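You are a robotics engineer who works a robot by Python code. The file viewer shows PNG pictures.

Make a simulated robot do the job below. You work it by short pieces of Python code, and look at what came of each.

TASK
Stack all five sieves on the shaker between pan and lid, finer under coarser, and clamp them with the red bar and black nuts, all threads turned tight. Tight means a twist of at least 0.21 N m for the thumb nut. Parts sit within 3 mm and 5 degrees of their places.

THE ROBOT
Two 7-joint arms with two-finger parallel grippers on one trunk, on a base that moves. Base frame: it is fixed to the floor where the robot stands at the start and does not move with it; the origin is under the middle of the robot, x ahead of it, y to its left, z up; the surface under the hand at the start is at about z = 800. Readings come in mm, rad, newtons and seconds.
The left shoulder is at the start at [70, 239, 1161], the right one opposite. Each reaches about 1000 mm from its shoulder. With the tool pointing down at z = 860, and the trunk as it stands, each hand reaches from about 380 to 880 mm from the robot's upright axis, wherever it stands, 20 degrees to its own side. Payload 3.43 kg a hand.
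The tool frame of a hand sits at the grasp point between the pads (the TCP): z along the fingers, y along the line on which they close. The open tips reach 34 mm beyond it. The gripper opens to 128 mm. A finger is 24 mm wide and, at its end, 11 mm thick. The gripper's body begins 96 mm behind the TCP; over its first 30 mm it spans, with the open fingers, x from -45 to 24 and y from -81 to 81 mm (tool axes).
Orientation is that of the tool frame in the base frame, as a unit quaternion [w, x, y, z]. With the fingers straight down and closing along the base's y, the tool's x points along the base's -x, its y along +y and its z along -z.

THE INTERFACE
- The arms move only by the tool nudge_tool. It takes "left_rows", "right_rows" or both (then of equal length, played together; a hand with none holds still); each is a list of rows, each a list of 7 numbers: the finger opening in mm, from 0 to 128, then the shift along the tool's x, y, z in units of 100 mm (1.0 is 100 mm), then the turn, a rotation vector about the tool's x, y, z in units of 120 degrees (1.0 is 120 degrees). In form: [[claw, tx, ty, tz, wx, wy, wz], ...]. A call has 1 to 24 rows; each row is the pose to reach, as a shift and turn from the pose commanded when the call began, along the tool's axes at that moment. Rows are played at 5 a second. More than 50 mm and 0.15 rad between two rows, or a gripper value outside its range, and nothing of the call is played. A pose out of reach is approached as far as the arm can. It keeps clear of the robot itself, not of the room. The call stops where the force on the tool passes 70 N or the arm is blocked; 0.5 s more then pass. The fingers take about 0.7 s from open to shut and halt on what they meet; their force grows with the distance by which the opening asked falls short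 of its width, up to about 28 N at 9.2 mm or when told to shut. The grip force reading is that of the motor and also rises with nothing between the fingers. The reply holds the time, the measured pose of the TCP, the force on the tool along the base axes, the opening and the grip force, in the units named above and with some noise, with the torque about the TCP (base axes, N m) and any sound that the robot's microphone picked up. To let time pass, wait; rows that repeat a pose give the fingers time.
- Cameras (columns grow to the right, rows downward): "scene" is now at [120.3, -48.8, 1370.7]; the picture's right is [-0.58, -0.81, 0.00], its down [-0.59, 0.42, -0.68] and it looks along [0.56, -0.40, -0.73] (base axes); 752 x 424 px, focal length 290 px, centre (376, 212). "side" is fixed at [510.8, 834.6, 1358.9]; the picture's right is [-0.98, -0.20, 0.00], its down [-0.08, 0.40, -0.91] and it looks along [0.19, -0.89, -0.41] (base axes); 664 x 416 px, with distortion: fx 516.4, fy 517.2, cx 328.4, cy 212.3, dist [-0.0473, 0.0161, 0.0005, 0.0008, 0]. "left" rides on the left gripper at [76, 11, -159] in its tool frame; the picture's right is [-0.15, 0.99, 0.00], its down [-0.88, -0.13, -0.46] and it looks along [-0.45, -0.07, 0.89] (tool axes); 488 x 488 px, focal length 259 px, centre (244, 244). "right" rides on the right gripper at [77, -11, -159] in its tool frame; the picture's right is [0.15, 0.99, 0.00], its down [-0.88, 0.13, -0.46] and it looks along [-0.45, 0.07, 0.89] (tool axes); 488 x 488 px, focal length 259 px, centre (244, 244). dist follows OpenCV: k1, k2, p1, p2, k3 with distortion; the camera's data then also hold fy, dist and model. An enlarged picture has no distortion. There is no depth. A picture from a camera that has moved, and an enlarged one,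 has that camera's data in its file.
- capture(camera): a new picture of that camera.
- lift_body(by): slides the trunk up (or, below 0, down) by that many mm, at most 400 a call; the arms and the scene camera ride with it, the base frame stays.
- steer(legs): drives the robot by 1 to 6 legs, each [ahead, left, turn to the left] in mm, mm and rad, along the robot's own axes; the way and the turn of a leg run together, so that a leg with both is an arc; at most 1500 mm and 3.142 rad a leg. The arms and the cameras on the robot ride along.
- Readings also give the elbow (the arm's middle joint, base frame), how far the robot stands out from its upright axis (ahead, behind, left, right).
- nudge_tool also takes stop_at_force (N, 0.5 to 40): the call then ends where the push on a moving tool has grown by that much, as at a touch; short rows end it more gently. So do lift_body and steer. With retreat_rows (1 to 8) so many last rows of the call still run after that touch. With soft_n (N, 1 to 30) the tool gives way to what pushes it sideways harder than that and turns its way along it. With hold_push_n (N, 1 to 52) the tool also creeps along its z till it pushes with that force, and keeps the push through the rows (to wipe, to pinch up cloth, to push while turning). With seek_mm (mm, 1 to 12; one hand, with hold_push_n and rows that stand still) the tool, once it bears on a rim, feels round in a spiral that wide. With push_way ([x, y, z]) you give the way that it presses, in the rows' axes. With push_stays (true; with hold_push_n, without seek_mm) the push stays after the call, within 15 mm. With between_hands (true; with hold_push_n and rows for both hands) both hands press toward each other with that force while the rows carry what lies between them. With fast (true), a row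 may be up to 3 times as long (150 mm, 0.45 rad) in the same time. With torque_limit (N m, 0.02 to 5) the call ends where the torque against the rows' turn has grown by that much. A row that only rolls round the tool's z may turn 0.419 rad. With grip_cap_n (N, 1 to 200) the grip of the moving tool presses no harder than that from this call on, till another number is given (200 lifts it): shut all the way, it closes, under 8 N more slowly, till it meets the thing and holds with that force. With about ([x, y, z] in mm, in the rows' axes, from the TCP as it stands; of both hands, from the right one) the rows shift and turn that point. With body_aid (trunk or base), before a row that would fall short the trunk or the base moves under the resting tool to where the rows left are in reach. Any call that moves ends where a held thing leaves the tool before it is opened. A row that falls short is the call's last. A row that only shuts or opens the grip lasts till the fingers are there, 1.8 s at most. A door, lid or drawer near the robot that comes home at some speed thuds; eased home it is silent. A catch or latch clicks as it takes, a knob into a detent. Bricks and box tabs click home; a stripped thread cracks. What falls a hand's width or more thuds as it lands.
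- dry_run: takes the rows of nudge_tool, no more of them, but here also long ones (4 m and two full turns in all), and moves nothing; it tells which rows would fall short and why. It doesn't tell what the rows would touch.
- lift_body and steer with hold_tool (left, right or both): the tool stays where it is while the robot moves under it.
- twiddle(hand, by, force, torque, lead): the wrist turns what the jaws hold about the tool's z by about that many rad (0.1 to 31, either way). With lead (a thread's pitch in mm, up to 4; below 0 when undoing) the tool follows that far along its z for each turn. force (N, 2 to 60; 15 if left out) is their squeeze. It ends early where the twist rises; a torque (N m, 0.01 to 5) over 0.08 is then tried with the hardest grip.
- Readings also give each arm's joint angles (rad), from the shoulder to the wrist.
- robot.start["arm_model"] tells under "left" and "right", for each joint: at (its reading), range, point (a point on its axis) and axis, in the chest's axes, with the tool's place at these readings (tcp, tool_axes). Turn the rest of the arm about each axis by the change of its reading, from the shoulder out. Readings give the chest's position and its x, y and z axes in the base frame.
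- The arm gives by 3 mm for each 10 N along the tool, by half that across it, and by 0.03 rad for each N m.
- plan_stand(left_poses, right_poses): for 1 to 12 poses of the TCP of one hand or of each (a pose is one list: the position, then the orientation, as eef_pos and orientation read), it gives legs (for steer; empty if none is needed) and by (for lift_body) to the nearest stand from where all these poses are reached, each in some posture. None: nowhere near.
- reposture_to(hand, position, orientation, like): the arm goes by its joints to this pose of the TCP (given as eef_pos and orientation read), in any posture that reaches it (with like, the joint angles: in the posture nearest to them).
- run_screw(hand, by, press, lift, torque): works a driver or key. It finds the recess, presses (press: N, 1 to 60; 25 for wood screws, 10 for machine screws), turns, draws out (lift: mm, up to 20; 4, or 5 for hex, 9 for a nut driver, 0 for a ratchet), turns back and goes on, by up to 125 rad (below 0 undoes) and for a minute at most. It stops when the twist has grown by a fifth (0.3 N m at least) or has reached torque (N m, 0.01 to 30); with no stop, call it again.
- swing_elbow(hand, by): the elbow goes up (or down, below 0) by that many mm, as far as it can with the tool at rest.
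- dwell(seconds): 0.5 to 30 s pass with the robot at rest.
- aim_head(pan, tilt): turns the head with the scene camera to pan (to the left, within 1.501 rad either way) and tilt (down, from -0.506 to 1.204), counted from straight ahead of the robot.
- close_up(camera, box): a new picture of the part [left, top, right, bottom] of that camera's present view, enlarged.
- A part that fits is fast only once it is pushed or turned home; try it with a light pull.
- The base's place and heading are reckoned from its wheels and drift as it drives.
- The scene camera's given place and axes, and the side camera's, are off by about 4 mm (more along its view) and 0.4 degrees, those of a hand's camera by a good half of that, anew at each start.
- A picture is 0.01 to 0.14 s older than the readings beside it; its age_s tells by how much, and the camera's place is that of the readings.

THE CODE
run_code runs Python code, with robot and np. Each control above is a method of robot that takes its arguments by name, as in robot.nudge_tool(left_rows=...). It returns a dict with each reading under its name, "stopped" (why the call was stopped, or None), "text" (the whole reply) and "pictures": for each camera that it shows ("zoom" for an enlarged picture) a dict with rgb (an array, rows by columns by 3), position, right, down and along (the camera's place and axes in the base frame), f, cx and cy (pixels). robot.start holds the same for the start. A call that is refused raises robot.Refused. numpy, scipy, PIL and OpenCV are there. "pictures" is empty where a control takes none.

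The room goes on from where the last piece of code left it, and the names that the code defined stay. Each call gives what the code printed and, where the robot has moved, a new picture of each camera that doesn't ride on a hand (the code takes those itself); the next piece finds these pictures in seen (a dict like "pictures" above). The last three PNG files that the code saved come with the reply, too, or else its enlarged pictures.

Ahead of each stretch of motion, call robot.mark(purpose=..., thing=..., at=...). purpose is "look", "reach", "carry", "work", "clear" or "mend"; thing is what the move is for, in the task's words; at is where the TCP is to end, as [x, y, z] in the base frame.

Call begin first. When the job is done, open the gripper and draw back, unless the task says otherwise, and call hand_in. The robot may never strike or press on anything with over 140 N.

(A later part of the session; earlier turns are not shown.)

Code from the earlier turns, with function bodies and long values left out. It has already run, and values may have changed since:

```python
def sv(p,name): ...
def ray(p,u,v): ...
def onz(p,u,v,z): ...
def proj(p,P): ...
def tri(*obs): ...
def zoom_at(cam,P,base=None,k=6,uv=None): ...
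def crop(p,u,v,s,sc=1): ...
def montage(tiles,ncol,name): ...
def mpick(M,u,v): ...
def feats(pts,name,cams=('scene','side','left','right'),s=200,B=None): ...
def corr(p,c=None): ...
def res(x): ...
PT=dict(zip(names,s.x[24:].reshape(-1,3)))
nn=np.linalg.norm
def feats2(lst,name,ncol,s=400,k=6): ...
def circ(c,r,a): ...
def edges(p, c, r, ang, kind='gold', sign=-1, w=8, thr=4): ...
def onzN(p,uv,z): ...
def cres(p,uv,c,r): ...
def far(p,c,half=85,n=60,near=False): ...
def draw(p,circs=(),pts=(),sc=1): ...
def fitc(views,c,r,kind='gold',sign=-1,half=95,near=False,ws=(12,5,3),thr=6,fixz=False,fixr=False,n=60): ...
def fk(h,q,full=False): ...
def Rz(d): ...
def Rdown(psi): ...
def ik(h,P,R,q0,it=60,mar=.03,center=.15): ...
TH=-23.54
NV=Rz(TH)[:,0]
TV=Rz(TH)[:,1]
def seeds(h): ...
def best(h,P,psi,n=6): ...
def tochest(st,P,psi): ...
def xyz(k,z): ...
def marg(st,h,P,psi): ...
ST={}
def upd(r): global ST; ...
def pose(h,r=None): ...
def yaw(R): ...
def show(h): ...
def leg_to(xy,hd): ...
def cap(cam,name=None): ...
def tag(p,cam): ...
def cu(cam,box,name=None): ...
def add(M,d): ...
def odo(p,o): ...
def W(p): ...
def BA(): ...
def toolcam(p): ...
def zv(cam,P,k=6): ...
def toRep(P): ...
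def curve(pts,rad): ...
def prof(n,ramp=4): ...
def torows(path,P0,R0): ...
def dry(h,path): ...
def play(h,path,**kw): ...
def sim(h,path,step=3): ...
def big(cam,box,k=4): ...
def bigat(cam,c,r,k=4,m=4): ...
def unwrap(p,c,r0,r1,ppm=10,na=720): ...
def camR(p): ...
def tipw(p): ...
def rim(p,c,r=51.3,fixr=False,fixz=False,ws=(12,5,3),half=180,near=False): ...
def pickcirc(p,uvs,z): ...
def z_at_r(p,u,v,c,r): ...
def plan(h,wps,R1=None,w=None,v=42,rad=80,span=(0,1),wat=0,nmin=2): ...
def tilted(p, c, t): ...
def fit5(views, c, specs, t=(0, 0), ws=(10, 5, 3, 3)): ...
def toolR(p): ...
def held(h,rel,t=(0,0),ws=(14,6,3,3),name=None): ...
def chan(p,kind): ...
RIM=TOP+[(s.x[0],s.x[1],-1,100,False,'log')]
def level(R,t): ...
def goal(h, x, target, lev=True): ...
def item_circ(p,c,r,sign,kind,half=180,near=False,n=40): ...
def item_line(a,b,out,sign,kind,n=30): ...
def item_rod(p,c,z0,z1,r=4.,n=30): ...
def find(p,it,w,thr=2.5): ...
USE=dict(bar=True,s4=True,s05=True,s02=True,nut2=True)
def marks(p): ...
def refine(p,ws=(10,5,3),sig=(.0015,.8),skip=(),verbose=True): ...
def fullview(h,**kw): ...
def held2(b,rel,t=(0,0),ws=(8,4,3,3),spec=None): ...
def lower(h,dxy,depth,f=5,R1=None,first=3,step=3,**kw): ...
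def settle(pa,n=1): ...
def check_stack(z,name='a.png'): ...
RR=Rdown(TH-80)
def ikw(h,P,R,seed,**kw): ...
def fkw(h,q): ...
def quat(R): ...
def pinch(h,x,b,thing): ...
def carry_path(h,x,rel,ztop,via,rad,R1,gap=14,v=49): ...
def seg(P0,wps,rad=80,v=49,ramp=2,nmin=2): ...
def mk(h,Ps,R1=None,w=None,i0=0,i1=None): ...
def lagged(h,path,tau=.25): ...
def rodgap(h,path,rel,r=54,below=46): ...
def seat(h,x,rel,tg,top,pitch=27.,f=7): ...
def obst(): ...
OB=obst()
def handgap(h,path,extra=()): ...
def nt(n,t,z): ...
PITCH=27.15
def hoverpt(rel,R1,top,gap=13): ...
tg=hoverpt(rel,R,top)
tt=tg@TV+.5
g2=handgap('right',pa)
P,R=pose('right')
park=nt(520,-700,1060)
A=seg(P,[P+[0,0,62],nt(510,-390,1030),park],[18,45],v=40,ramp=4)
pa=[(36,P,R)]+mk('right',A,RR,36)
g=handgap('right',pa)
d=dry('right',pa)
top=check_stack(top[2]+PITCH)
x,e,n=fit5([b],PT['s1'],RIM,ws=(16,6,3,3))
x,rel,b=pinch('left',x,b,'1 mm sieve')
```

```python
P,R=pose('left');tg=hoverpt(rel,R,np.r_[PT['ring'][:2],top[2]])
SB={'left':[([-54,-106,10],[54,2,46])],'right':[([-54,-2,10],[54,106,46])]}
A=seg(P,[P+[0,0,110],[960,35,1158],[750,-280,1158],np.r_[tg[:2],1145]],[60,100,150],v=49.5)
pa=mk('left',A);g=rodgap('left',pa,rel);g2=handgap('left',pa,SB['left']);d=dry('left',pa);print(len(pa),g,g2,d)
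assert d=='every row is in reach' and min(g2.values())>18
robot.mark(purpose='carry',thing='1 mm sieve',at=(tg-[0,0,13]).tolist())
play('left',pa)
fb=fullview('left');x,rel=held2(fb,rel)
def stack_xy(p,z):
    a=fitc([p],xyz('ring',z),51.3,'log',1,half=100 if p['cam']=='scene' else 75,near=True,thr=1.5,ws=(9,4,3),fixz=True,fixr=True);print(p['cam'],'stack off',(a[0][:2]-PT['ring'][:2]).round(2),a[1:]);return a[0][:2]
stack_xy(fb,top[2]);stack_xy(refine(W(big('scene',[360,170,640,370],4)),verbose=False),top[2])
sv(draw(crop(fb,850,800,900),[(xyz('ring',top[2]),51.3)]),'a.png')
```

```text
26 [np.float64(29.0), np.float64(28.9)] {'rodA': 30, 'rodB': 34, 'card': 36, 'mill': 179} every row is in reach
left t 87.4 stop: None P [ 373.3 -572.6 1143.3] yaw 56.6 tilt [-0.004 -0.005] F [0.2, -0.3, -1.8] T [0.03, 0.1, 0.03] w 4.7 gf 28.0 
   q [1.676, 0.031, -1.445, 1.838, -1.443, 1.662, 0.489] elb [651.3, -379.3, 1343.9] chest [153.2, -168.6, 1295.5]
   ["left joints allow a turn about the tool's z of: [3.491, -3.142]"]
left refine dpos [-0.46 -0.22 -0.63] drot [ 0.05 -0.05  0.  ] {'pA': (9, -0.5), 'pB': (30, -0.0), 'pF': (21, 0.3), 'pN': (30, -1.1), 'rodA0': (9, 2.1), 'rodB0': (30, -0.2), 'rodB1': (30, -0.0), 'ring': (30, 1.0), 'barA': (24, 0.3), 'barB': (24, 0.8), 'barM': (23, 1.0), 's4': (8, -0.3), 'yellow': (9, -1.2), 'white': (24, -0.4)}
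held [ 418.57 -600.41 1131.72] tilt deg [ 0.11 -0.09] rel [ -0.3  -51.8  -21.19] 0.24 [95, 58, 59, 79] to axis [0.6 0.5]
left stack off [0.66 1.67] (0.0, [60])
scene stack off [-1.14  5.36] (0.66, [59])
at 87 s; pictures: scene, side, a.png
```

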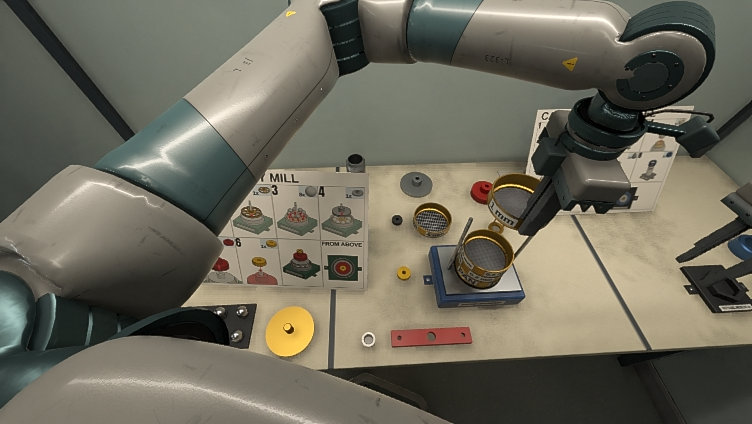

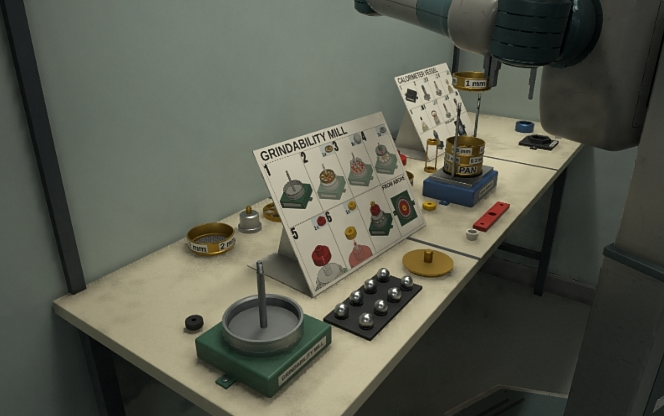

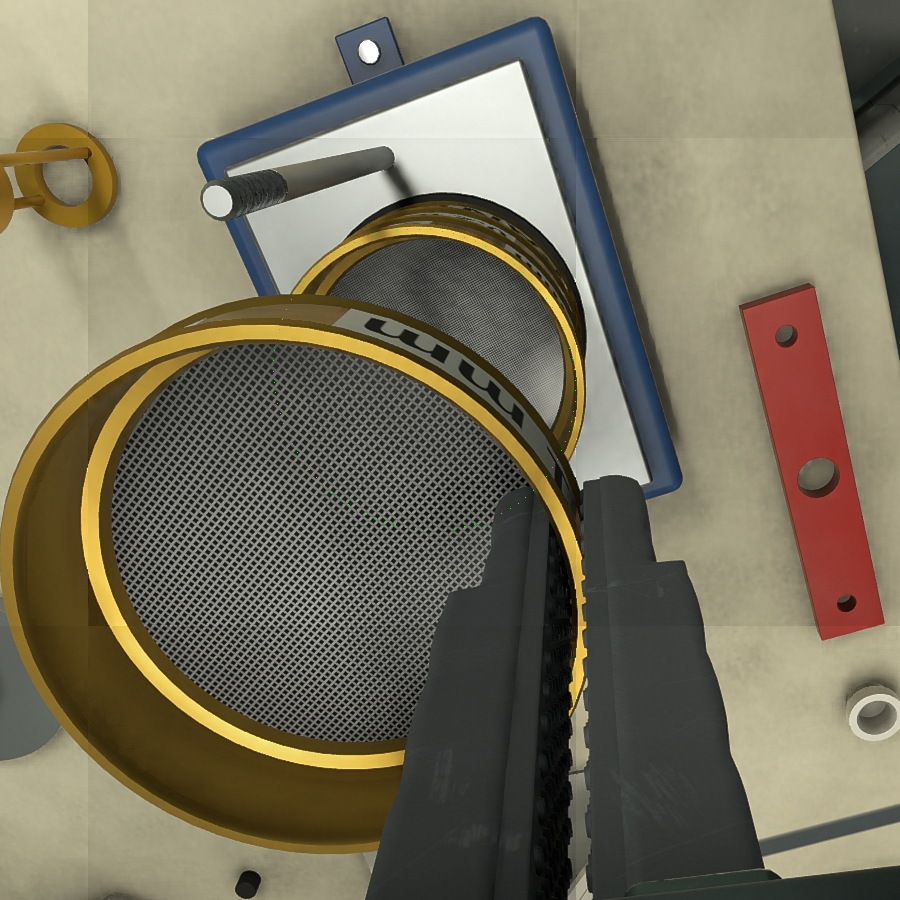

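```python
top[:2]=PT['ring'][:2]+[.15,.8]
def hover(h,x,rel,top,gap=13):
    tg,R1=goal(h,x,np.r_[top[:2],top[2]+PITCH+gap],lev=False)
    play(h,settle(plan(h,[tg],v=36)))
    fb=fullview(h,verbose=False);x,rel=held2(fb,rel);return x,rel,tg
x,rel,tg=hover('left',x,rel,top);print(tg)
assert nn(x[:2]-top[:2])<4 and nn(x[3:])<.015
x,rel=seat('left',x,rel,tg,top)
```

```text
left t 89.8 stop: None P [ 375.1 -571.9 1003. ] yaw 56.6 tilt [-0.004 -0.002] F [0.1, 0.9, -1.0] T [0.04, 0.06, -0.03] w 4.7 gf 27.6 
   q [1.484, 0.042, -1.627, 1.855, -1.679, 1.534, 0.489] elb [654.1, -376.6, 1254.9] chest [152.6, -169.1, 1295.5]
   ["left joints allow a turn about the tool's z of: [3.491, -2.618]"]
held [ 419.99 -599.52  991.97] tilt deg [ 0.1  -0.14] rel [ -0.25 -51.76 -21.31] 0.24 [96, 58, 59, 78] to axis [-0.82 -0.38]
[ 374.054 -571.297 1002.565]
shift [-0.146  0.12 ] expect 14.126045166590757
left t 92.3 stop: stopped in row 9 (left hand): the force on the tool changed by as much as was asked; the commanded pose now lies on the row's line, as far along as the tool got P [ 376.3 -570.5  988.9] yaw 56.6 tilt [-0.004 -0.005] F [-1.5, -0.2, 0.2] T [0.03, 0.1, 0.0] w 4.7 gf 27.4 
   q [1.463, 0.044, -1.644, 1.852, -1.703, 1.52, 0.485] elb [654.2, -371.5, 1244.9] chest [152.6, -169.1, 1295.3]
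   ["left joints allow a turn about the tool's z of: [3.491, -2.618]", "stopped in row 9 (left hand): the force on the tool changed by as much as was asked; the commanded pose now lies on the row's line, as far along as the tool got"]
went down 14.1
held [ 420.82 -599.13  977.32] tilt deg [ 0.03 -0.  ] rel [ -0.26 -51.76 -21.33] 0.24 [96, 58, 59, 78] to axis [-1.65 -0.78]
step 26.478734837052798
at 92 s; pictures: scene, side, a.png
```

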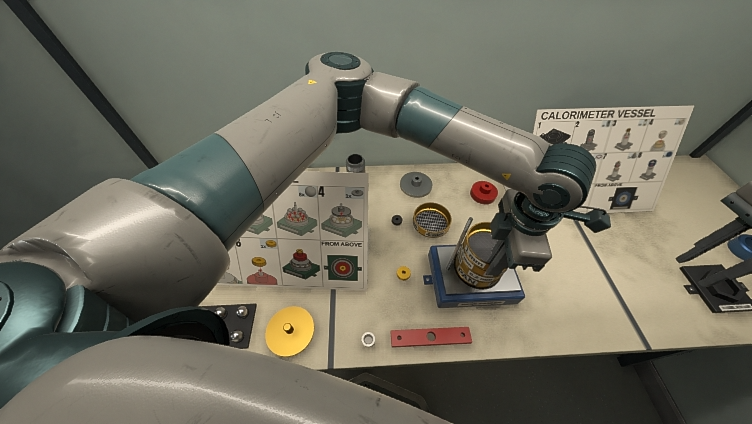

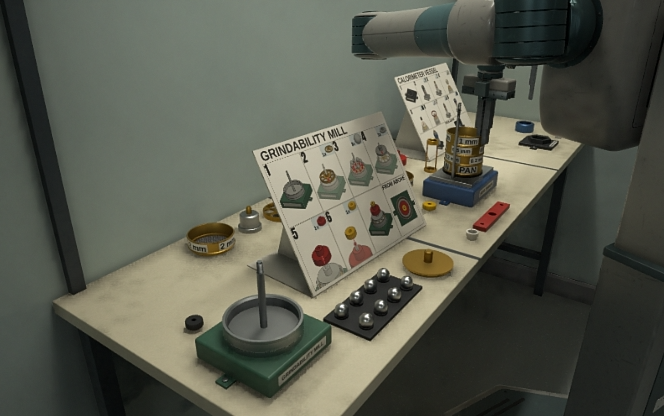

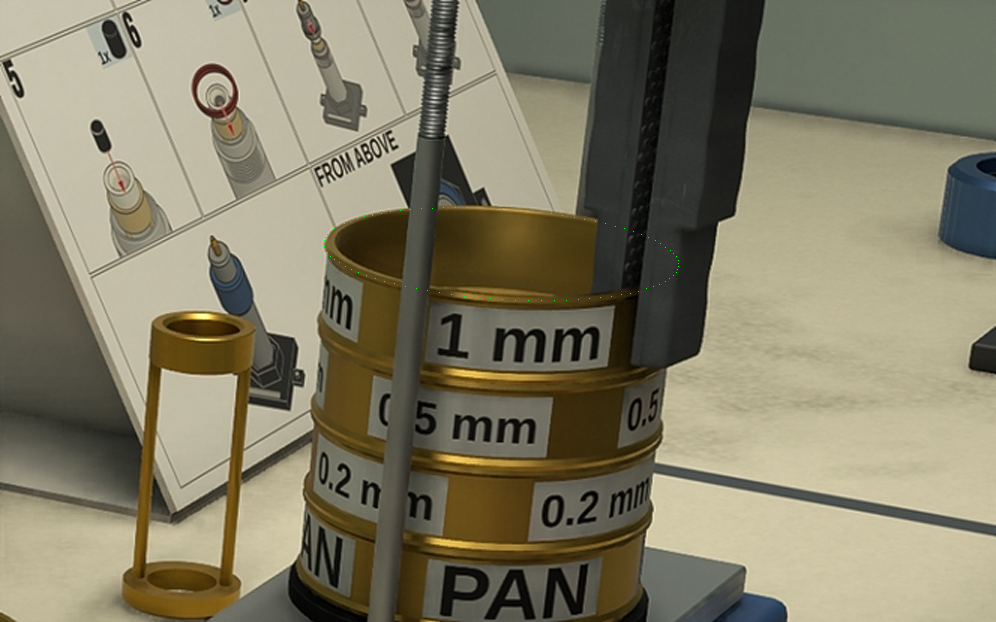

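```python
P,R=pose('left');P1=P+[-1.5,-.8,0]
robot.mark(purpose='clear',thing='1 mm sieve',at=[float(P1[0]),float(P1[1]),1135])
pa=[(0,P1,R)]*2+[(36,P1,R)]+mk('left',seg(P1,[np.r_[P1[:2],1135]],v=45,ramp=3),w=36)
play('left',pa)
top=check_stack(top[2]+PITCH)
fb=fullview('left',verbose=False);print(fit5([fb],top[:3],RIM,ws=(5,3,3)))
PT['s2'][:2]=[988,-137.8]
RL=Rdown(TH+72);tg=toRep(PT['s2'])+RL@[0,52,0];P,R=pose('left')
A=seg(P,[[480,-490,1150],np.r_[tg[:2]+[8,0],1150],np.r_[tg[:2],1000],np.r_[tg[:2],895]],[60,60,20],v=49.5)
pa=mk('left',A,RL,i1=15);g2=handgap('left',pa);d=dry('left',pa);print(len(pa),g2,d)
def armgap(h,q):
    P,R,pts=fkw(h,q);C=OB['card'];o=[]
    for a,b_ in((pts[1],pts[3]),(pts[3],pts[5])):
        t=np.clip((C-a)@(b_-a)/nn(b_-a)**2,0,1);o.append(round(nn(C-a-t[:,None]*(b_-a),axis=1).min()))
    return o
for sd in ([1.0,1.2,-1.4,1.4,-1.5,1.2,-1.],[1.2,1.2,-1.7,1.4,-1.5,1.2,-1.],[1.5,1.2,-2,1.4,-1.5,1.2,-1.]):
    q,e,m,el=ikw('left',np.r_[tg[:2],845],RL,sd,center=0);print(q.round(2),el.round(),armgap('left',q))
```

```text
left t 94.6 stop: None P [ 373.9 -572.1 1134.6] yaw 56.6 tilt [-0.004 -0.002] F [-0.5, -0.7, 0.3] T [0.0, -0.01, 0.0] w 35.8 gf 0.0 
   q [1.662, 0.033, -1.45, 1.843, -1.457, 1.66, 0.49] elb [650.0, -376.7, 1338.5] chest [152.1, -168.6, 1294.7]
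   ["left joints allow a turn about the tool's z of: [3.491, -3.142]"]
stack top [ 418.89 -599.72  977.96] off [-0.28  0.18] tilt [ 0.06 -0.37] 0.48 [105, 60, 75, 98, 100, 54, 70, 60]
(array([ 419.609, -599.247,  976.943,    0.   ,   -0.001]), 0.25, [105, 60, 64, 89])
22 {'rodA': 38, 'rodB': 69, 'card': 33, 'mill': 260} every row is in reach
[ 1.    1.31 -1.43  1.47 -1.67  1.14 -1.31] [ 754.  133. 1223.] [255, 77]
[ 1.2   1.31 -1.7   1.47 -1.62  1.08 -1.3 ] [ 760.  127. 1241.] [260, 82]
[ 1.43  1.3  -2.    1.47 -1.55  1.   -1.3 ] [ 767.  117. 1262.] [266, 87]
at 95 s; pictures: scene, side, a.png
```

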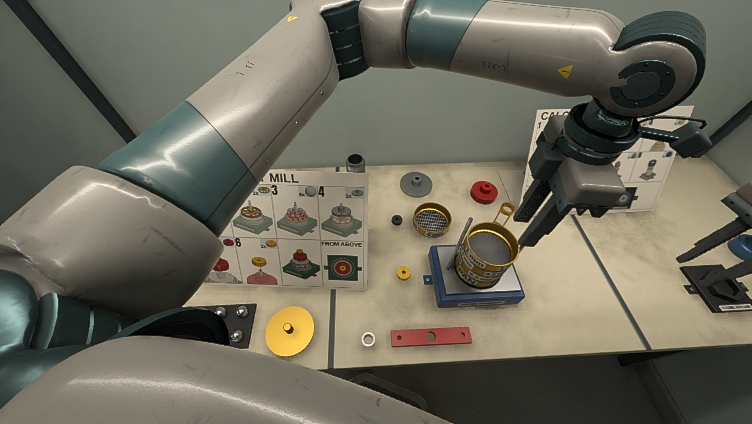

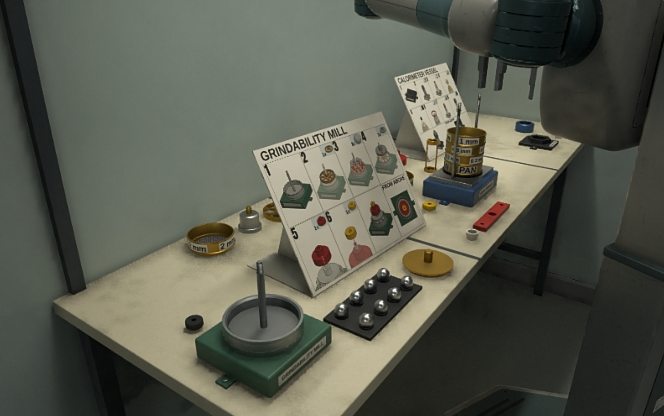

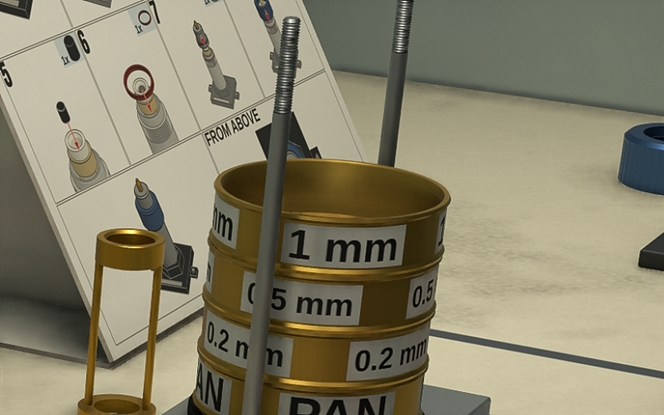

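```python
top[:3]=[419.3,-599.45,977.6]
RL=Rdown(TH+38);tg=toRep(PT['s2'])+RL@[0,52,0];P,R=pose('left')
A=seg(P,[[480,-490,1150],np.r_[tg[:2]+[4,0],1150],np.r_[tg[:2],1000],np.r_[tg[:2],892]],[60,60,20],v=49.5)
pa=settle(mk('left',A,RL,i1=15));g2=handgap('left',pa);d=dry('left',pa);print(len(pa),g2,d)
q,e,m,el=ikw('left',np.r_[tg[:2],845],RL,[1.1,1.2,-1.5,1.4,-1.5,1.2,-1.],center=0);ag=armgap('left',q);print(q.round(2),el.round(),ag)
assert d=='every row is in reach' and min(g2.values())>25 and min(ag)>90
robot.mark(purpose='reach',thing='2 mm sieve',at=[float(tg[0]),float(tg[1]),845])
play('left',pa);print('arm gap',armgap('left',ST['left_joint angles']))
b=bigat('left',PT['s2'],56);x,e,n=fit5([b],PT['s2'],RIM,ws=(16,6,3,3));print(x,e,n,'tip',tipw(b),'rel',toolR(b).T@(x[:3]-tipw(b)))
sv(draw(b,[(x[:3],53.65)]),'b.png')
```

```text
24 {'rodA': 39, 'rodB': 69, 'card': 28, 'mill': 268} every row is in reach
[ 1.07  1.3  -1.52  1.36 -1.61  1.12 -2.  ] [ 758.  126. 1228.] [252, 94]
left t 100.4 stop: None P [974.8 -89.1 894.4] yaw 14.4 tilt [ 0.002 -0.002] F [-0.8, -0.9, -0.3] T [0.01, -0.03, 0.0] w 35.8 gf 0.0 
   q [1.185, 1.36, -1.539, 1.45, -1.613, 1.211, -1.969] elb [756.2, 144.1, 1249.2] chest [156.5, -164.9, 1295.9]
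   ["left joints allow a turn about the tool's z of: [1.047, -4.887]"]
arm gap [281, 127]
[ 989.861 -140.031  835.546   -0.002   -0.001] 0.01 [105, 60, 53, 78] tip [976.956 -88.167 862.956] rel [  0.463 -53.361  27.568]
at 100 s; pictures: scene, side, b.png
```

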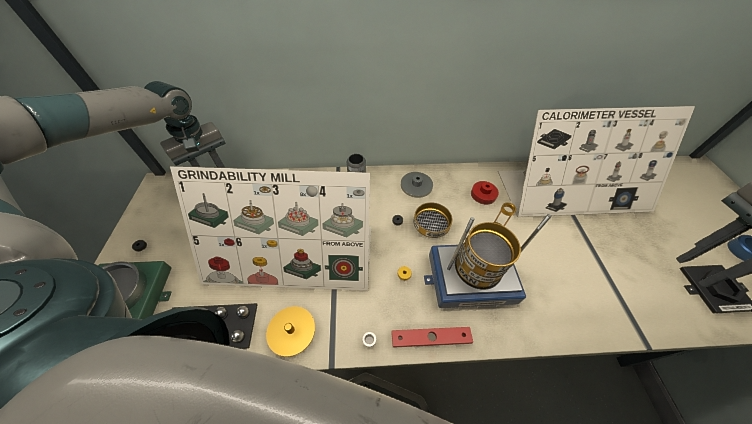

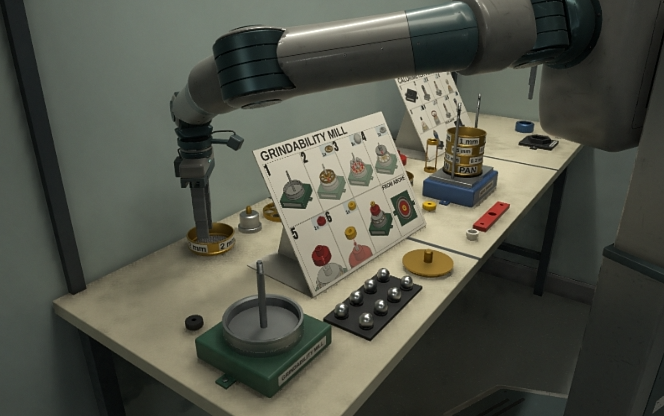

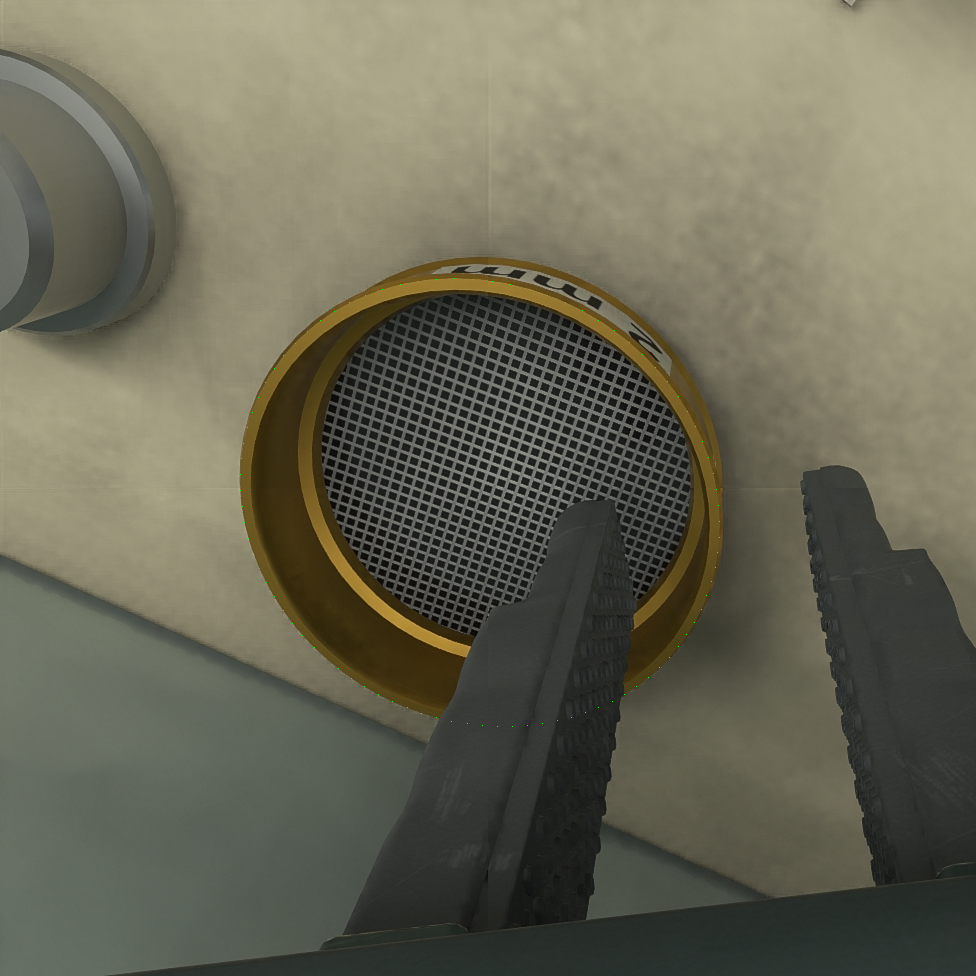

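```python
x,rel,b=pinch('left',x,b,'2 mm sieve')
assert 3.5<ST['left_grip_width']<6
P,R=pose('left');R1=Rz(42)@R;tg=hoverpt(rel,R1,np.r_[PT['ring'][:2],top[2]])
A=seg(P,[np.r_[P[:2]+[6,0],1158],np.r_[tg[:2],1147]],[110],v=49.5)
pa=mk('left',A,R1,i0=3,i1=20);g=rodgap('left',pa,rel);g2=handgap('left',pa,SB['left']);d=dry('left',pa);print(len(pa),g,g2,d)
assert d=='every row is in reach' and min(g2.values())>18
robot.mark(purpose='carry',thing='2 mm sieve',at=(tg-[0,0,13]).tolist())
play('left',pa)
fb=fullview('left',verbose=False);x,rel=held2(fb,rel);stack_xy(fb,top[2])
top[:2]=PT['ring'][:2]+[-.5,-.1]
x,rel,tg=hover('left',x,rel,top);print(tg)
sv(draw(zv('side',x[:3]-[0,0,20],6),[(x[:3],53.65)],sc=1),'a.png')
```

```text
left t 103.0 stop: None P [974.6 -90.5 845.4] yaw 14.4 tilt [ 0.002 -0.002] F [0.9, -0.3, 0.5] T [0.09, 0.04, 0.01] w 4.6 gf 28.0 
   q [1.105, 1.311, -1.557, 1.384, -1.613, 1.114, -1.983] elb [756.5, 128.7, 1231.5] chest [156.7, -165.0, 1295.9]
   ["left joints allow a turn about the tool's z of: [0.873, -4.887]"]
held [ 990.65 -139.06  836.06] tilt deg [ 0.23 -0.05] rel [ -0.52 -52.01 -22.4 ] n_tool deg [-0.28 -0.2 ] 0.02 [93, 54, 58, 77]
24 [np.float64(30.8), np.float64(30.7)] {'rodA': 32, 'rodB': 36, 'card': 30, 'mill': 269} every row is in reach
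left t 109.0 stop: None P [ 374.6 -571.2 1145. ] yaw 56.3 tilt [ 0.005 -0.002] F [0.4, -0.4, -1.8] T [0.04, 0.07, 0.01] w 4.6 gf 27.7 
   q [1.662, 0.028, -1.421, 1.834, -1.449, 1.696, 0.487] elb [651.2, -376.9, 1337.9] chest [153.8, -168.8, 1293.6]
   ["left joints allow a turn about the tool's z of: [3.491, -3.142]"]
held [ 419.69 -599.99 1134.88] tilt deg [-0.01  0.14] rel [ -0.53 -52.04 -22.36] 0.24 [95, 60, 58, 80] to axis [-0.52  0.09]
left stack off [0.28 0.61] (0.01, [60])
left t 110.7 stop: None P [ 375.6 -572.3 1028.7] yaw 56.3 tilt [ 0.005 -0.002] F [-0.1, 0.4, -2.2] T [0.03, 0.08, -0.02] w 4.6 gf 28.6 
   q [1.501, 0.035, -1.574, 1.857, -1.646, 1.59, 0.487] elb [653.2, -377.7, 1261.1] chest [153.7, -168.9, 1293.6]
   ["left joints allow a turn about the tool's z of: [3.491, -2.618]"]
held [ 419.76 -600.   1017.81] tilt deg [0.01 0.09] rel [ -0.57 -52.04 -22.31] 0.25 [95, 60, 58, 78] to axis [-0.59  0.1 ]
[ 373.58  -571.212 1027.874]
at 111 s; pictures: scene, side, a.png
```

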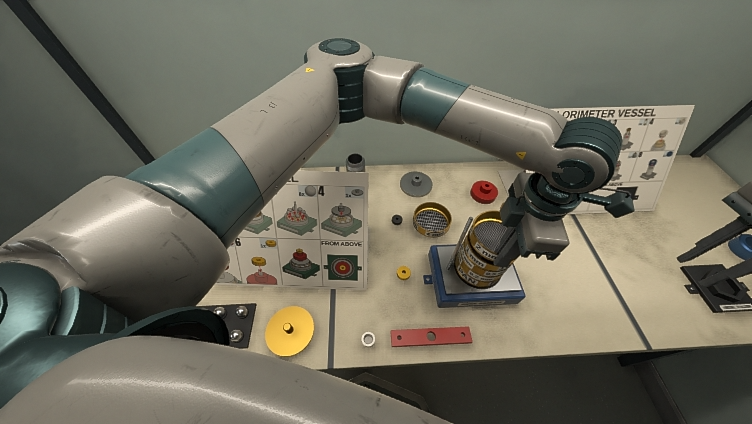

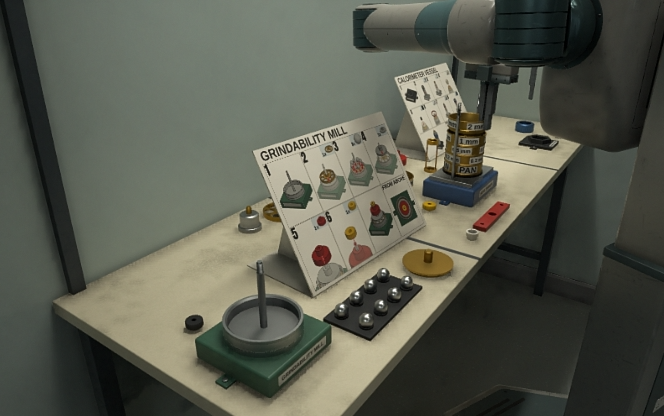

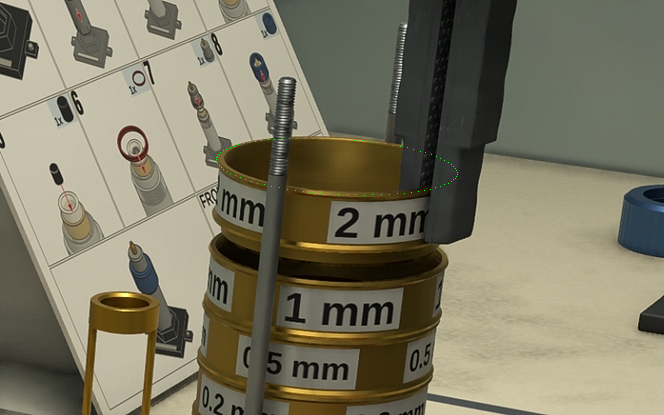

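```python
top[:2]=PT['ring'][:2]+[-.5,-.2]
x,rel=seat('left',x,rel,pose('left')[0],top)
sv(zv('scene',PT['s4']+[0,30,0],3.5),'b.png')
```

```text
shift [-1.092 -0.103] expect 13.20846197069136
left t 113.2 stop: stopped in row 9 (left hand): the force on the tool changed by as much as was asked; the commanded pose now lies on the row's line, as far along as the tool got P [ 373.1 -571.8 1014.3] yaw 56.3 tilt [0.004 0.002] F [0.3, 0.7, 0.0] T [0.07, 0.05, -0.01] w 4.6 gf 28.0 
   q [1.484, 0.031, -1.592, 1.852, -1.667, 1.578, 0.487] elb [649.2, -376.9, 1257.9] chest [153.8, -168.6, 1293.5]
   ["left joints allow a turn about the tool's z of: [3.491, -2.618]", "stopped in row 9 (left hand): the force on the tool changed by as much as was asked; the commanded pose now lies on the row's line, as far along as the tool got"]
went down 14.4
held [ 418.55 -600.07 1004.75] tilt deg [0.   0.06] rel [ -0.67 -52.03 -22.41] 0.24 [96, 60, 58, 79] to axis [0.62 0.16]
step 27.152003663172195
at 113 s; pictures: scene, side, a.png, b.png
```

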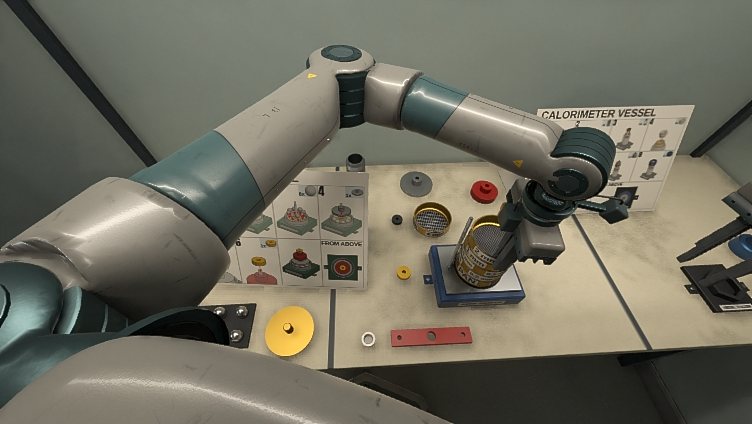

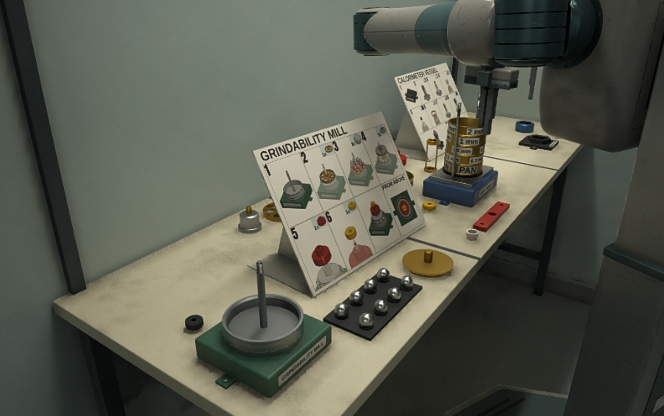

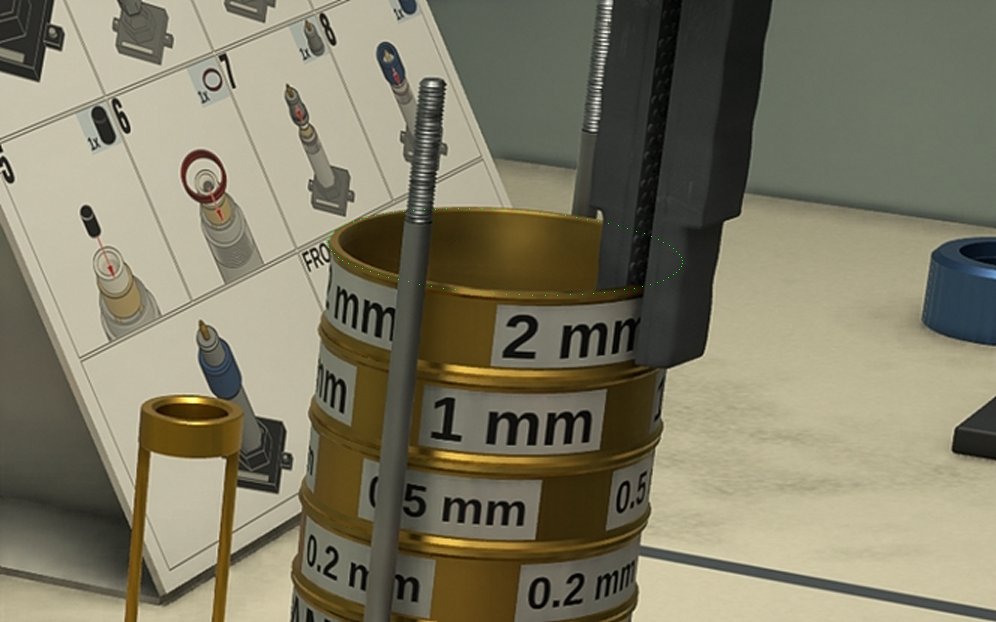

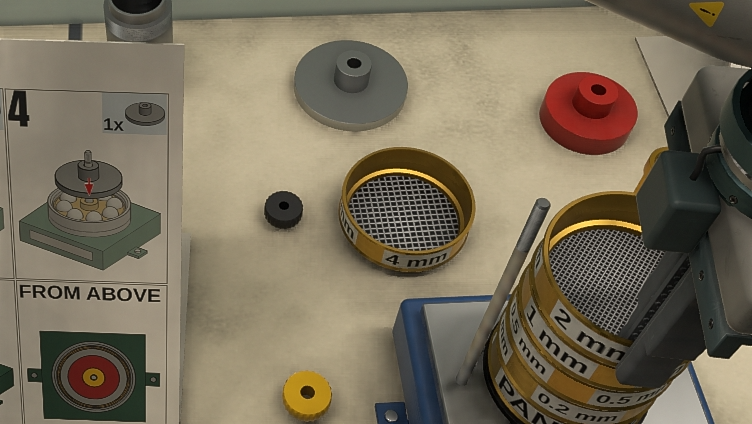

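```python
top=np.r_[x[:3],0,0]
def stack_ob(z): OB['stack']=np.vstack([circ(xyz('ring',zz),50,np.linspace(0,6.28,48)) for zz in np.linspace(868,z-4,16)])
stack_ob(1005)
def statgap(h,P,R,w):
    sv_=dict(ST);ST[h+'_eef_pos']=P;ST[h+'_orientation']=quat(R);g=handgap(h,[(w,P,R)]);ST.update(sv_);return g
for ps in (70,80,88,100,130,150,170):
    R_=Rdown(TH+ps);t_=toRep(xyz('s4',845))+R_@[0,52,0]
    o=[]
    for dz in (0,90):
        ST['chest position'][2]+=dz
        q,e,m,el=ikw('left',t_,R_,ST['left_joint angles'],center=0);o.append((round(m,2),el.round().tolist(),armgap('left',q)))
        ST['chest position'][2]-=dz
    print(ps,statgap('left',t_,R_,36),o)
TG2=[('left',xyz('lid',850),40),('left',xyz('lid',930),40),('left',xyz('ring',1130),40),('left',xyz('nut1',840),40),('left',xyz('nut1',1130),40),('left',xyz('rodA',1100),40),('right',xyz('barM',838),-90),('right',xyz('barM',1000),-90),('right',xyz('ring',1110),-90),('right',xyz('rodB',1100),-90),('right',xyz('nut2',840),-120)]
R_=[]
for n in (60,100,140,200):
  for t in (-220,-180,-140,-90):
    for hd in (-24,-12,0):
      for cz in (1330,1385):
        ms=[marg((n,t,hd,cz),*x_)[0] for x_ in TG2];R_.append((min(ms),(n,t,hd,cz),np.round(ms,2)))
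R_.sort(key=lambda x:-x[0])
for r in R_[:10]: print(round(r[0],2),r[1],r[2])
print([r for r in R_ if r[1][:3]==(200,-90,-24)])
```

```text
70 {'rodA': 44, 'rodB': 86, 'card': 93, 'mill': 695, 'stack': 2} [(np.float64(0.69), [721.0, -278.0, 1173.0], [107, 60]), (np.float64(0.66), [697.0, -283.0, 1215.0], [150, 79])]
80 {'rodA': 35, 'rodB': 83, 'card': 115, 'mill': 714, 'stack': 20} [(np.float64(0.67), [716.0, -284.0, 1169.0], [103, 60]), (np.float64(0.65), [691.0, -289.0, 1212.0], [147, 81])]
88 {'rodA': 37, 'rodB': 89, 'card': 132, 'mill': 731, 'stack': 14} [(np.float64(0.67), [712.0, -290.0, 1167.0], [101, 61]), (np.float64(0.63), [687.0, -293.0, 1210.0], [145, 83])]
100 {'rodA': 35, 'rodB': 106, 'card': 140, 'mill': 754, 'stack': 1} [(np.float64(0.66), [705.0, -298.0, 1165.0], [99, 62]), (np.float64(0.6), [679.0, -301.0, 1207.0], [143, 86])]
130 {'rodA': 61, 'rodB': 91, 'card': 146, 'mill': 747, 'stack': -4} [(np.float64(0.6), [689.0, -315.0, 1160.0], [94, 65]), (np.float64(0.55), [661.0, -318.0, 1201.0], [139, 92])]
150 {'rodA': 101, 'rodB': 83, 'card': 144, 'mill': 748, 'stack': 17} [(np.float64(0.57), [680.0, -323.0, 1154.0], [89, 64]), (np.float64(0.51), [649.0, -326.0, 1195.0], [134, 92])]
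170 {'rodA': 122, 'rodB': 105, 'card': 150, 'mill': 756, 'stack': 60} [(np.float64(0.55), [673.0, -328.0, 1151.0], [86, 64]), (np.float64(0.49), [641.0, -332.0, 1192.0], [132, 93])]
0.12 (100, -90, -12, 1330) [0.25 0.12 0.26 0.57 0.34 0.43 0.46 0.24 0.53 0.51 0.26]
0.12 (100, -140, 0, 1330) [0.36 0.23 0.12 0.14 0.4  0.29 0.36 0.13 0.46 0.47 0.57]
0.11 (140, -90, -12, 1385) [0.28 0.11 0.25 0.6  0.46 0.42 0.47 0.18 0.51 0.55 0.37]
0.1 (100, -140, -12, 1330) [0.23 0.1  0.38 0.38 0.35 0.55 0.5  0.29 0.55 0.53 0.11]
0.09 (140, -180, -12, 1385) [0.26 0.09 0.46 0.2  0.46 0.62 0.55 0.28 0.51 0.51 0.16]
0.09 (140, -140, -12, 1385) [0.26 0.09 0.37 0.4  0.46 0.54 0.51 0.23 0.5  0.52 0.26]
0.09 (140, -140, 0, 1385) [0.37 0.21 0.12 0.27 0.47 0.29 0.39 0.09 0.33 0.36 0.61]
0.08 (140, -180, 0, 1330) [0.25 0.12 0.22 0.25 0.39 0.39 0.31 0.08 0.33 0.33 0.57]
0.07 (200, -220, 0, 1385) [0.25 0.07 0.3  0.13 0.41 0.46 0.37 0.07 0.17 0.15 0.53]
0.03 (140, -140, 0, 1330) [0.26 0.12 0.13 0.43 0.39 0.3  0.27 0.03 0.33 0.35 0.65]
[(np.float64(-0.1946051401989145), (200, -90, -24, 1385), array([ 0.09, -0.19,  0.47,  0.63,  0.64,  0.58,  0.45,  0.16,  0.48,  0.53,  0.22])), (np.float64(-0.3555631070031593), (200, -90, -24, 1330), array([-0.11, -0.36,  0.47,  0.68,  0.56,  0.57,  0.33,  0.1 ,  0.47,  0.52,  0.27]))]
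at 113 s; pictures: none, as the robot has not moved
```

```python
P,R=pose('left')
robot.mark(purpose='clear',thing='2 mm sieve',at=(P+[0,0,115]).tolist())
play('left',[(36,P,R)])
upd(robot.lift_body(by=115));show('left')
top=check_stack(1004.8)
fb=fullview('left',verbose=False);xs=fit5([fb],top[:3],RIM,ws=(5,3,3));print(xs)
RL=Rdown(TH+82);tg=toRep(PT['s4'])+RL@[0,52,0];P,R=pose('left')
A=seg(P,[np.r_[tg[:2]+4*NV[:2],1138]],v=45);A+=seg(A[-1],[np.r_[tg[:2],895]],v=42,ramp=3)
pa=settle(mk('left',A,RL,i1=6));g2=handgap('left',pa);d=dry('left',pa);print(len(pa),g2,d)
assert d=='every row is in reach' and min(g2.values())>15
robot.mark(purpose='reach',thing='4 mm sieve',at=[float(tg[0]),float(tg[1]),845])
play('left',pa);print('arm gap',armgap('left',ST['left_joint angles']))
b=bigat('left',PT['s4'],56);x,e,n=fit5([b],PT['s4'],RIM,ws=(16,6,3,3));print(x,e,n,'tip',tipw(b),'rel',toolR(b).T@(x[:3]-tipw(b)))
sv(draw(b,[(x[:3],53.65)]),'b.png')
```

```text
left t 113.8 stop: None P [ 372.6 -572.1 1014.3] yaw 56.3 tilt [0.004 0.005] F [-0.6, 0.1, 0.4] T [0.01, -0.02, 0.03] w 35.9 gf 0.0 
   q [1.484, 0.031, -1.592, 1.85, -1.665, 1.58, 0.487] elb [649.2, -376.9, 1257.9] chest [153.6, -168.9, 1293.6]
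   ["left joints allow a turn about the tool's z of: [3.491, -2.618]"]
left t 115.8 stop: None P [ 372.7 -572.8 1129. ] yaw 56.3 tilt [0.004 0.005] F [0.3, 1.0, 0.5] T [0.03, -0.01, 0.0] w 35.9 gf 0.1 
   q [1.478, 0.031, -1.588, 1.852, -1.669, 1.581, 0.487] elb [652.5, -379.1, 1367.5] chest [153.4, -168.2, 1408.7]
stack top [ 417.8  -600.6  1004.93] off [-1.38 -0.69] tilt [ 0.05 -0.33] 0.49 [92, 60, 62, 87, 100, 49, 75, 55]
(array([ 418.502, -599.913, 1004.017,    0.001,    0.   ]), 0.25, [105, 60, 58, 87])
17 {'rodA': 32, 'rodB': 67, 'card': 121, 'mill': 718, 'stack': 25} every row is in reach
left t 119.5 stop: None P [ 563.6 -574.2  895.5] yaw 58.3 tilt [-0.002 -0.005] F [0.1, 0.8, -0.1] T [0.01, 0.01, -0.01] w 35.9 gf 0.0 
   q [1.185, 0.269, -1.745, 1.468, -1.936, 1.262, -0.01] elb [698.2, -280.2, 1245.4] chest [154.3, -168.2, 1407.3]
   ["left joints allow a turn about the tool's z of: [2.967, -3.665]"]
arm gap [178, 120]
[ 609.391 -602.454  834.343   -0.      -0.   ] 0.0 [103, 51, 57, 79] tip [ 565.622 -575.537  862.979] rel [ -0.169 -51.262  28.856]
at 119 s; pictures: scene, side, a.png, b.png
```

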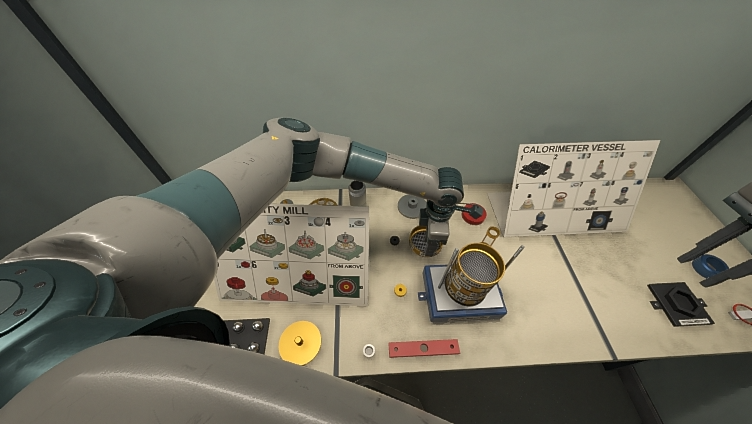

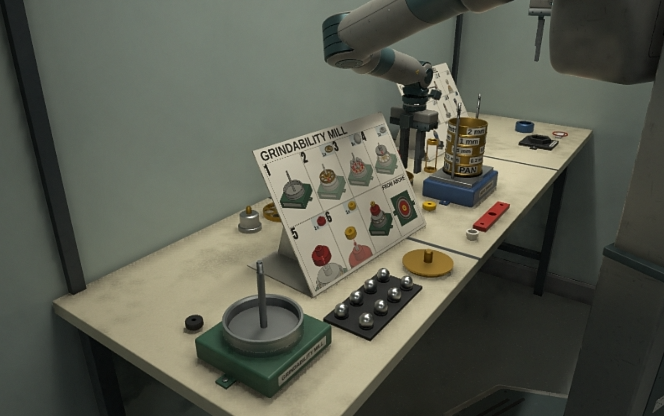

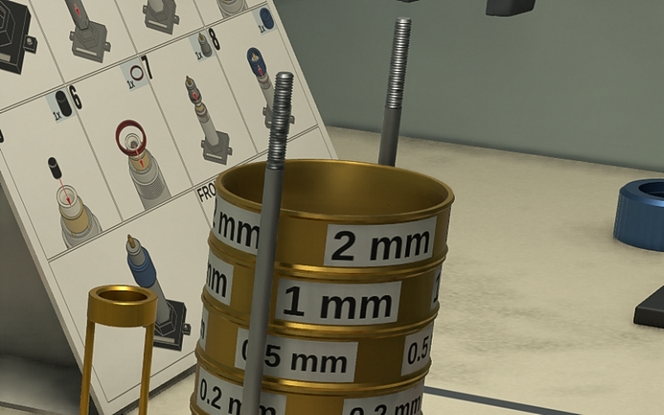

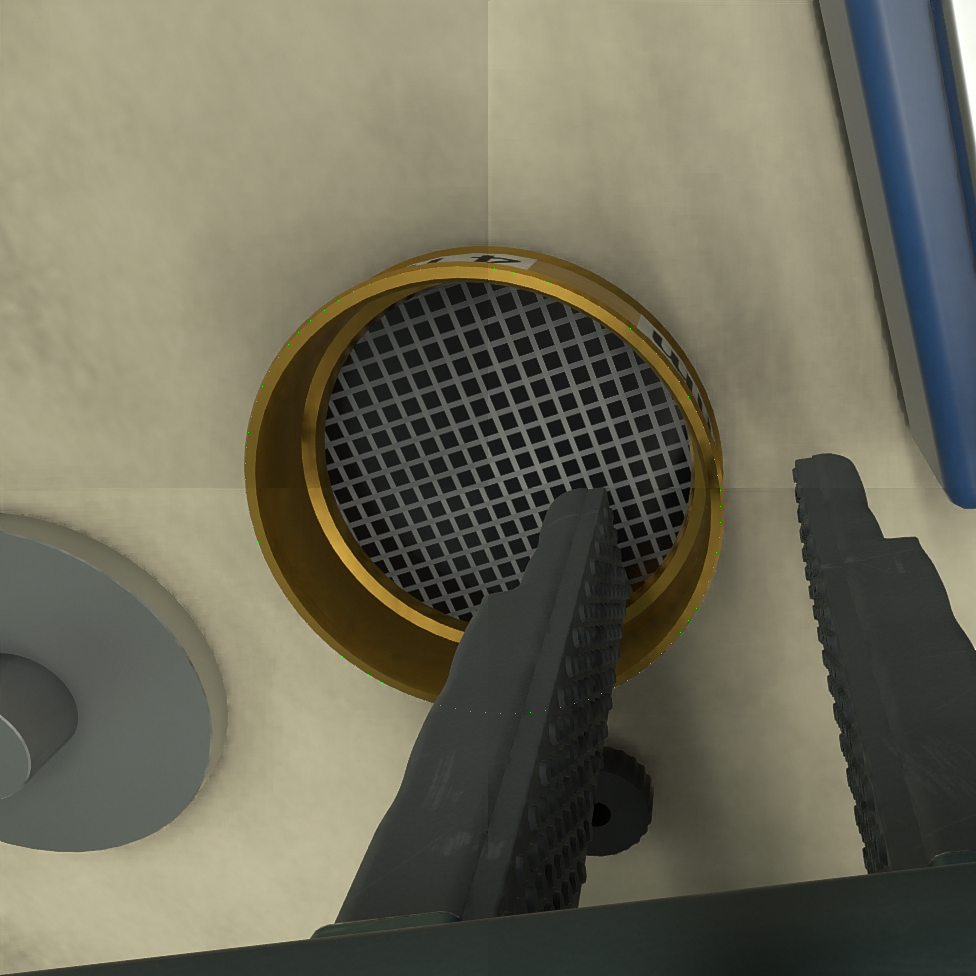

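```python
x,rel,b=pinch('left',x,b,'4 mm sieve');USE['s4']=False
assert 3.5<ST['left_grip_width']<6
P,R=pose('left');top[:3]=[418.9,-600.0,1004.7];tg=hoverpt(rel,R,top);tt=tg@TV
A=seg(P,[P+[0,0,110]+2*NV,(752*NV+(tt-3)*TV+[0,0,1080]),tg+[0,0,22]+10*NV,tg],[60,35,18],v=34,ramp=5)
pa=settle(mk('left',A));g=rodgap('left',pa,rel);g2=handgap('left',pa);g3=handgap('left',pa[:-4],SB['left']);d=dry('left',pa);print(len(pa),g,g2,g3,d)
assert d=='every row is in reach' and min(g)>8 and min(g2.values())>12 and g3['stack']>10
robot.mark(purpose='carry',thing='4 mm sieve',at=(tg-[0,0,13]).tolist())
play('left',pa);print('aim',tg)
fb=fullview('left');x,rel=held2(fb,rel)
sv(draw(zv('side',x[:3]-[0,0,20],6),[(x[:3],53.65)],sc=1),'a.png')
```

```text
left t 121.7 stop: None P [ 564.5 -574.4  846.8] yaw 58.4 tilt [0. 0.] F [0.1, 0.4, 0.2] T [-0.05, -0.01, 0.03] w 4.8 gf 27.9 
   q [1.117, 0.237, -1.768, 1.361, -1.97, 1.199, -0.052] elb [682.4, -280.9, 1217.1] chest [154.4, -168.2, 1407.3]
   ["left joints allow a turn about the tool's z of: [2.967, -3.665]"]
held [ 608.29 -600.05  835.39] tilt deg [0.1  0.06] rel [ -0.56 -51.81 -21.13] n_tool deg [ 0.09 -0.1 ] 0.01 [85, 44, 59, 76]
19 [np.float64(14.1), np.float64(14.1)] {'rodA': 36, 'rodB': 60, 'card': 118, 'mill': 717, 'stack': 17} {'rodA': 8, 'rodB': 15, 'card': 118, 'mill': 717, 'stack': 24} every row is in reach
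left t 125.7 stop: None P [ 371.8 -574.2 1054.6] yaw 58.3 tilt [-0.001 -0.003] F [-0.9, -0.2, -0.6] T [0.05, 0.05, 0.03] w 4.6 gf 27.9 
   q [1.349, 0.033, -1.655, 1.81, -1.812, 1.534, 0.49] elb [646.5, -371.7, 1311.0] chest [153.8, -168.7, 1407.3]
   ["left joints allow a turn about the tool's z of: [3.491, -2.618]"]
aim [ 373.72  -574.054 1055.724]
left refine dpos [-0.4   0.32 -1.21] drot [ 0.11 -0.   -0.06] {'pB': (30, -0.2), 'pF': (14, -0.4), 'pN': (26, -1.6), 'rodB0': (30, 0.0), 'rodB1': (30, -0.2), 'ring': (30, 0.9), 'barA': (24, 0.2), 'barB': (23, 0.9), 'barM': (24, 1.0), 'white': (24, -0.3)}
held [ 418.09 -600.27 1042.97] tilt deg [ 0.15 -0.16] rel [ -0.51 -51.88 -20.93] 0.24 [97, 60, 59, 80] to axis [1.08 0.37]
at 126 s; pictures: scene, side, a.png
```

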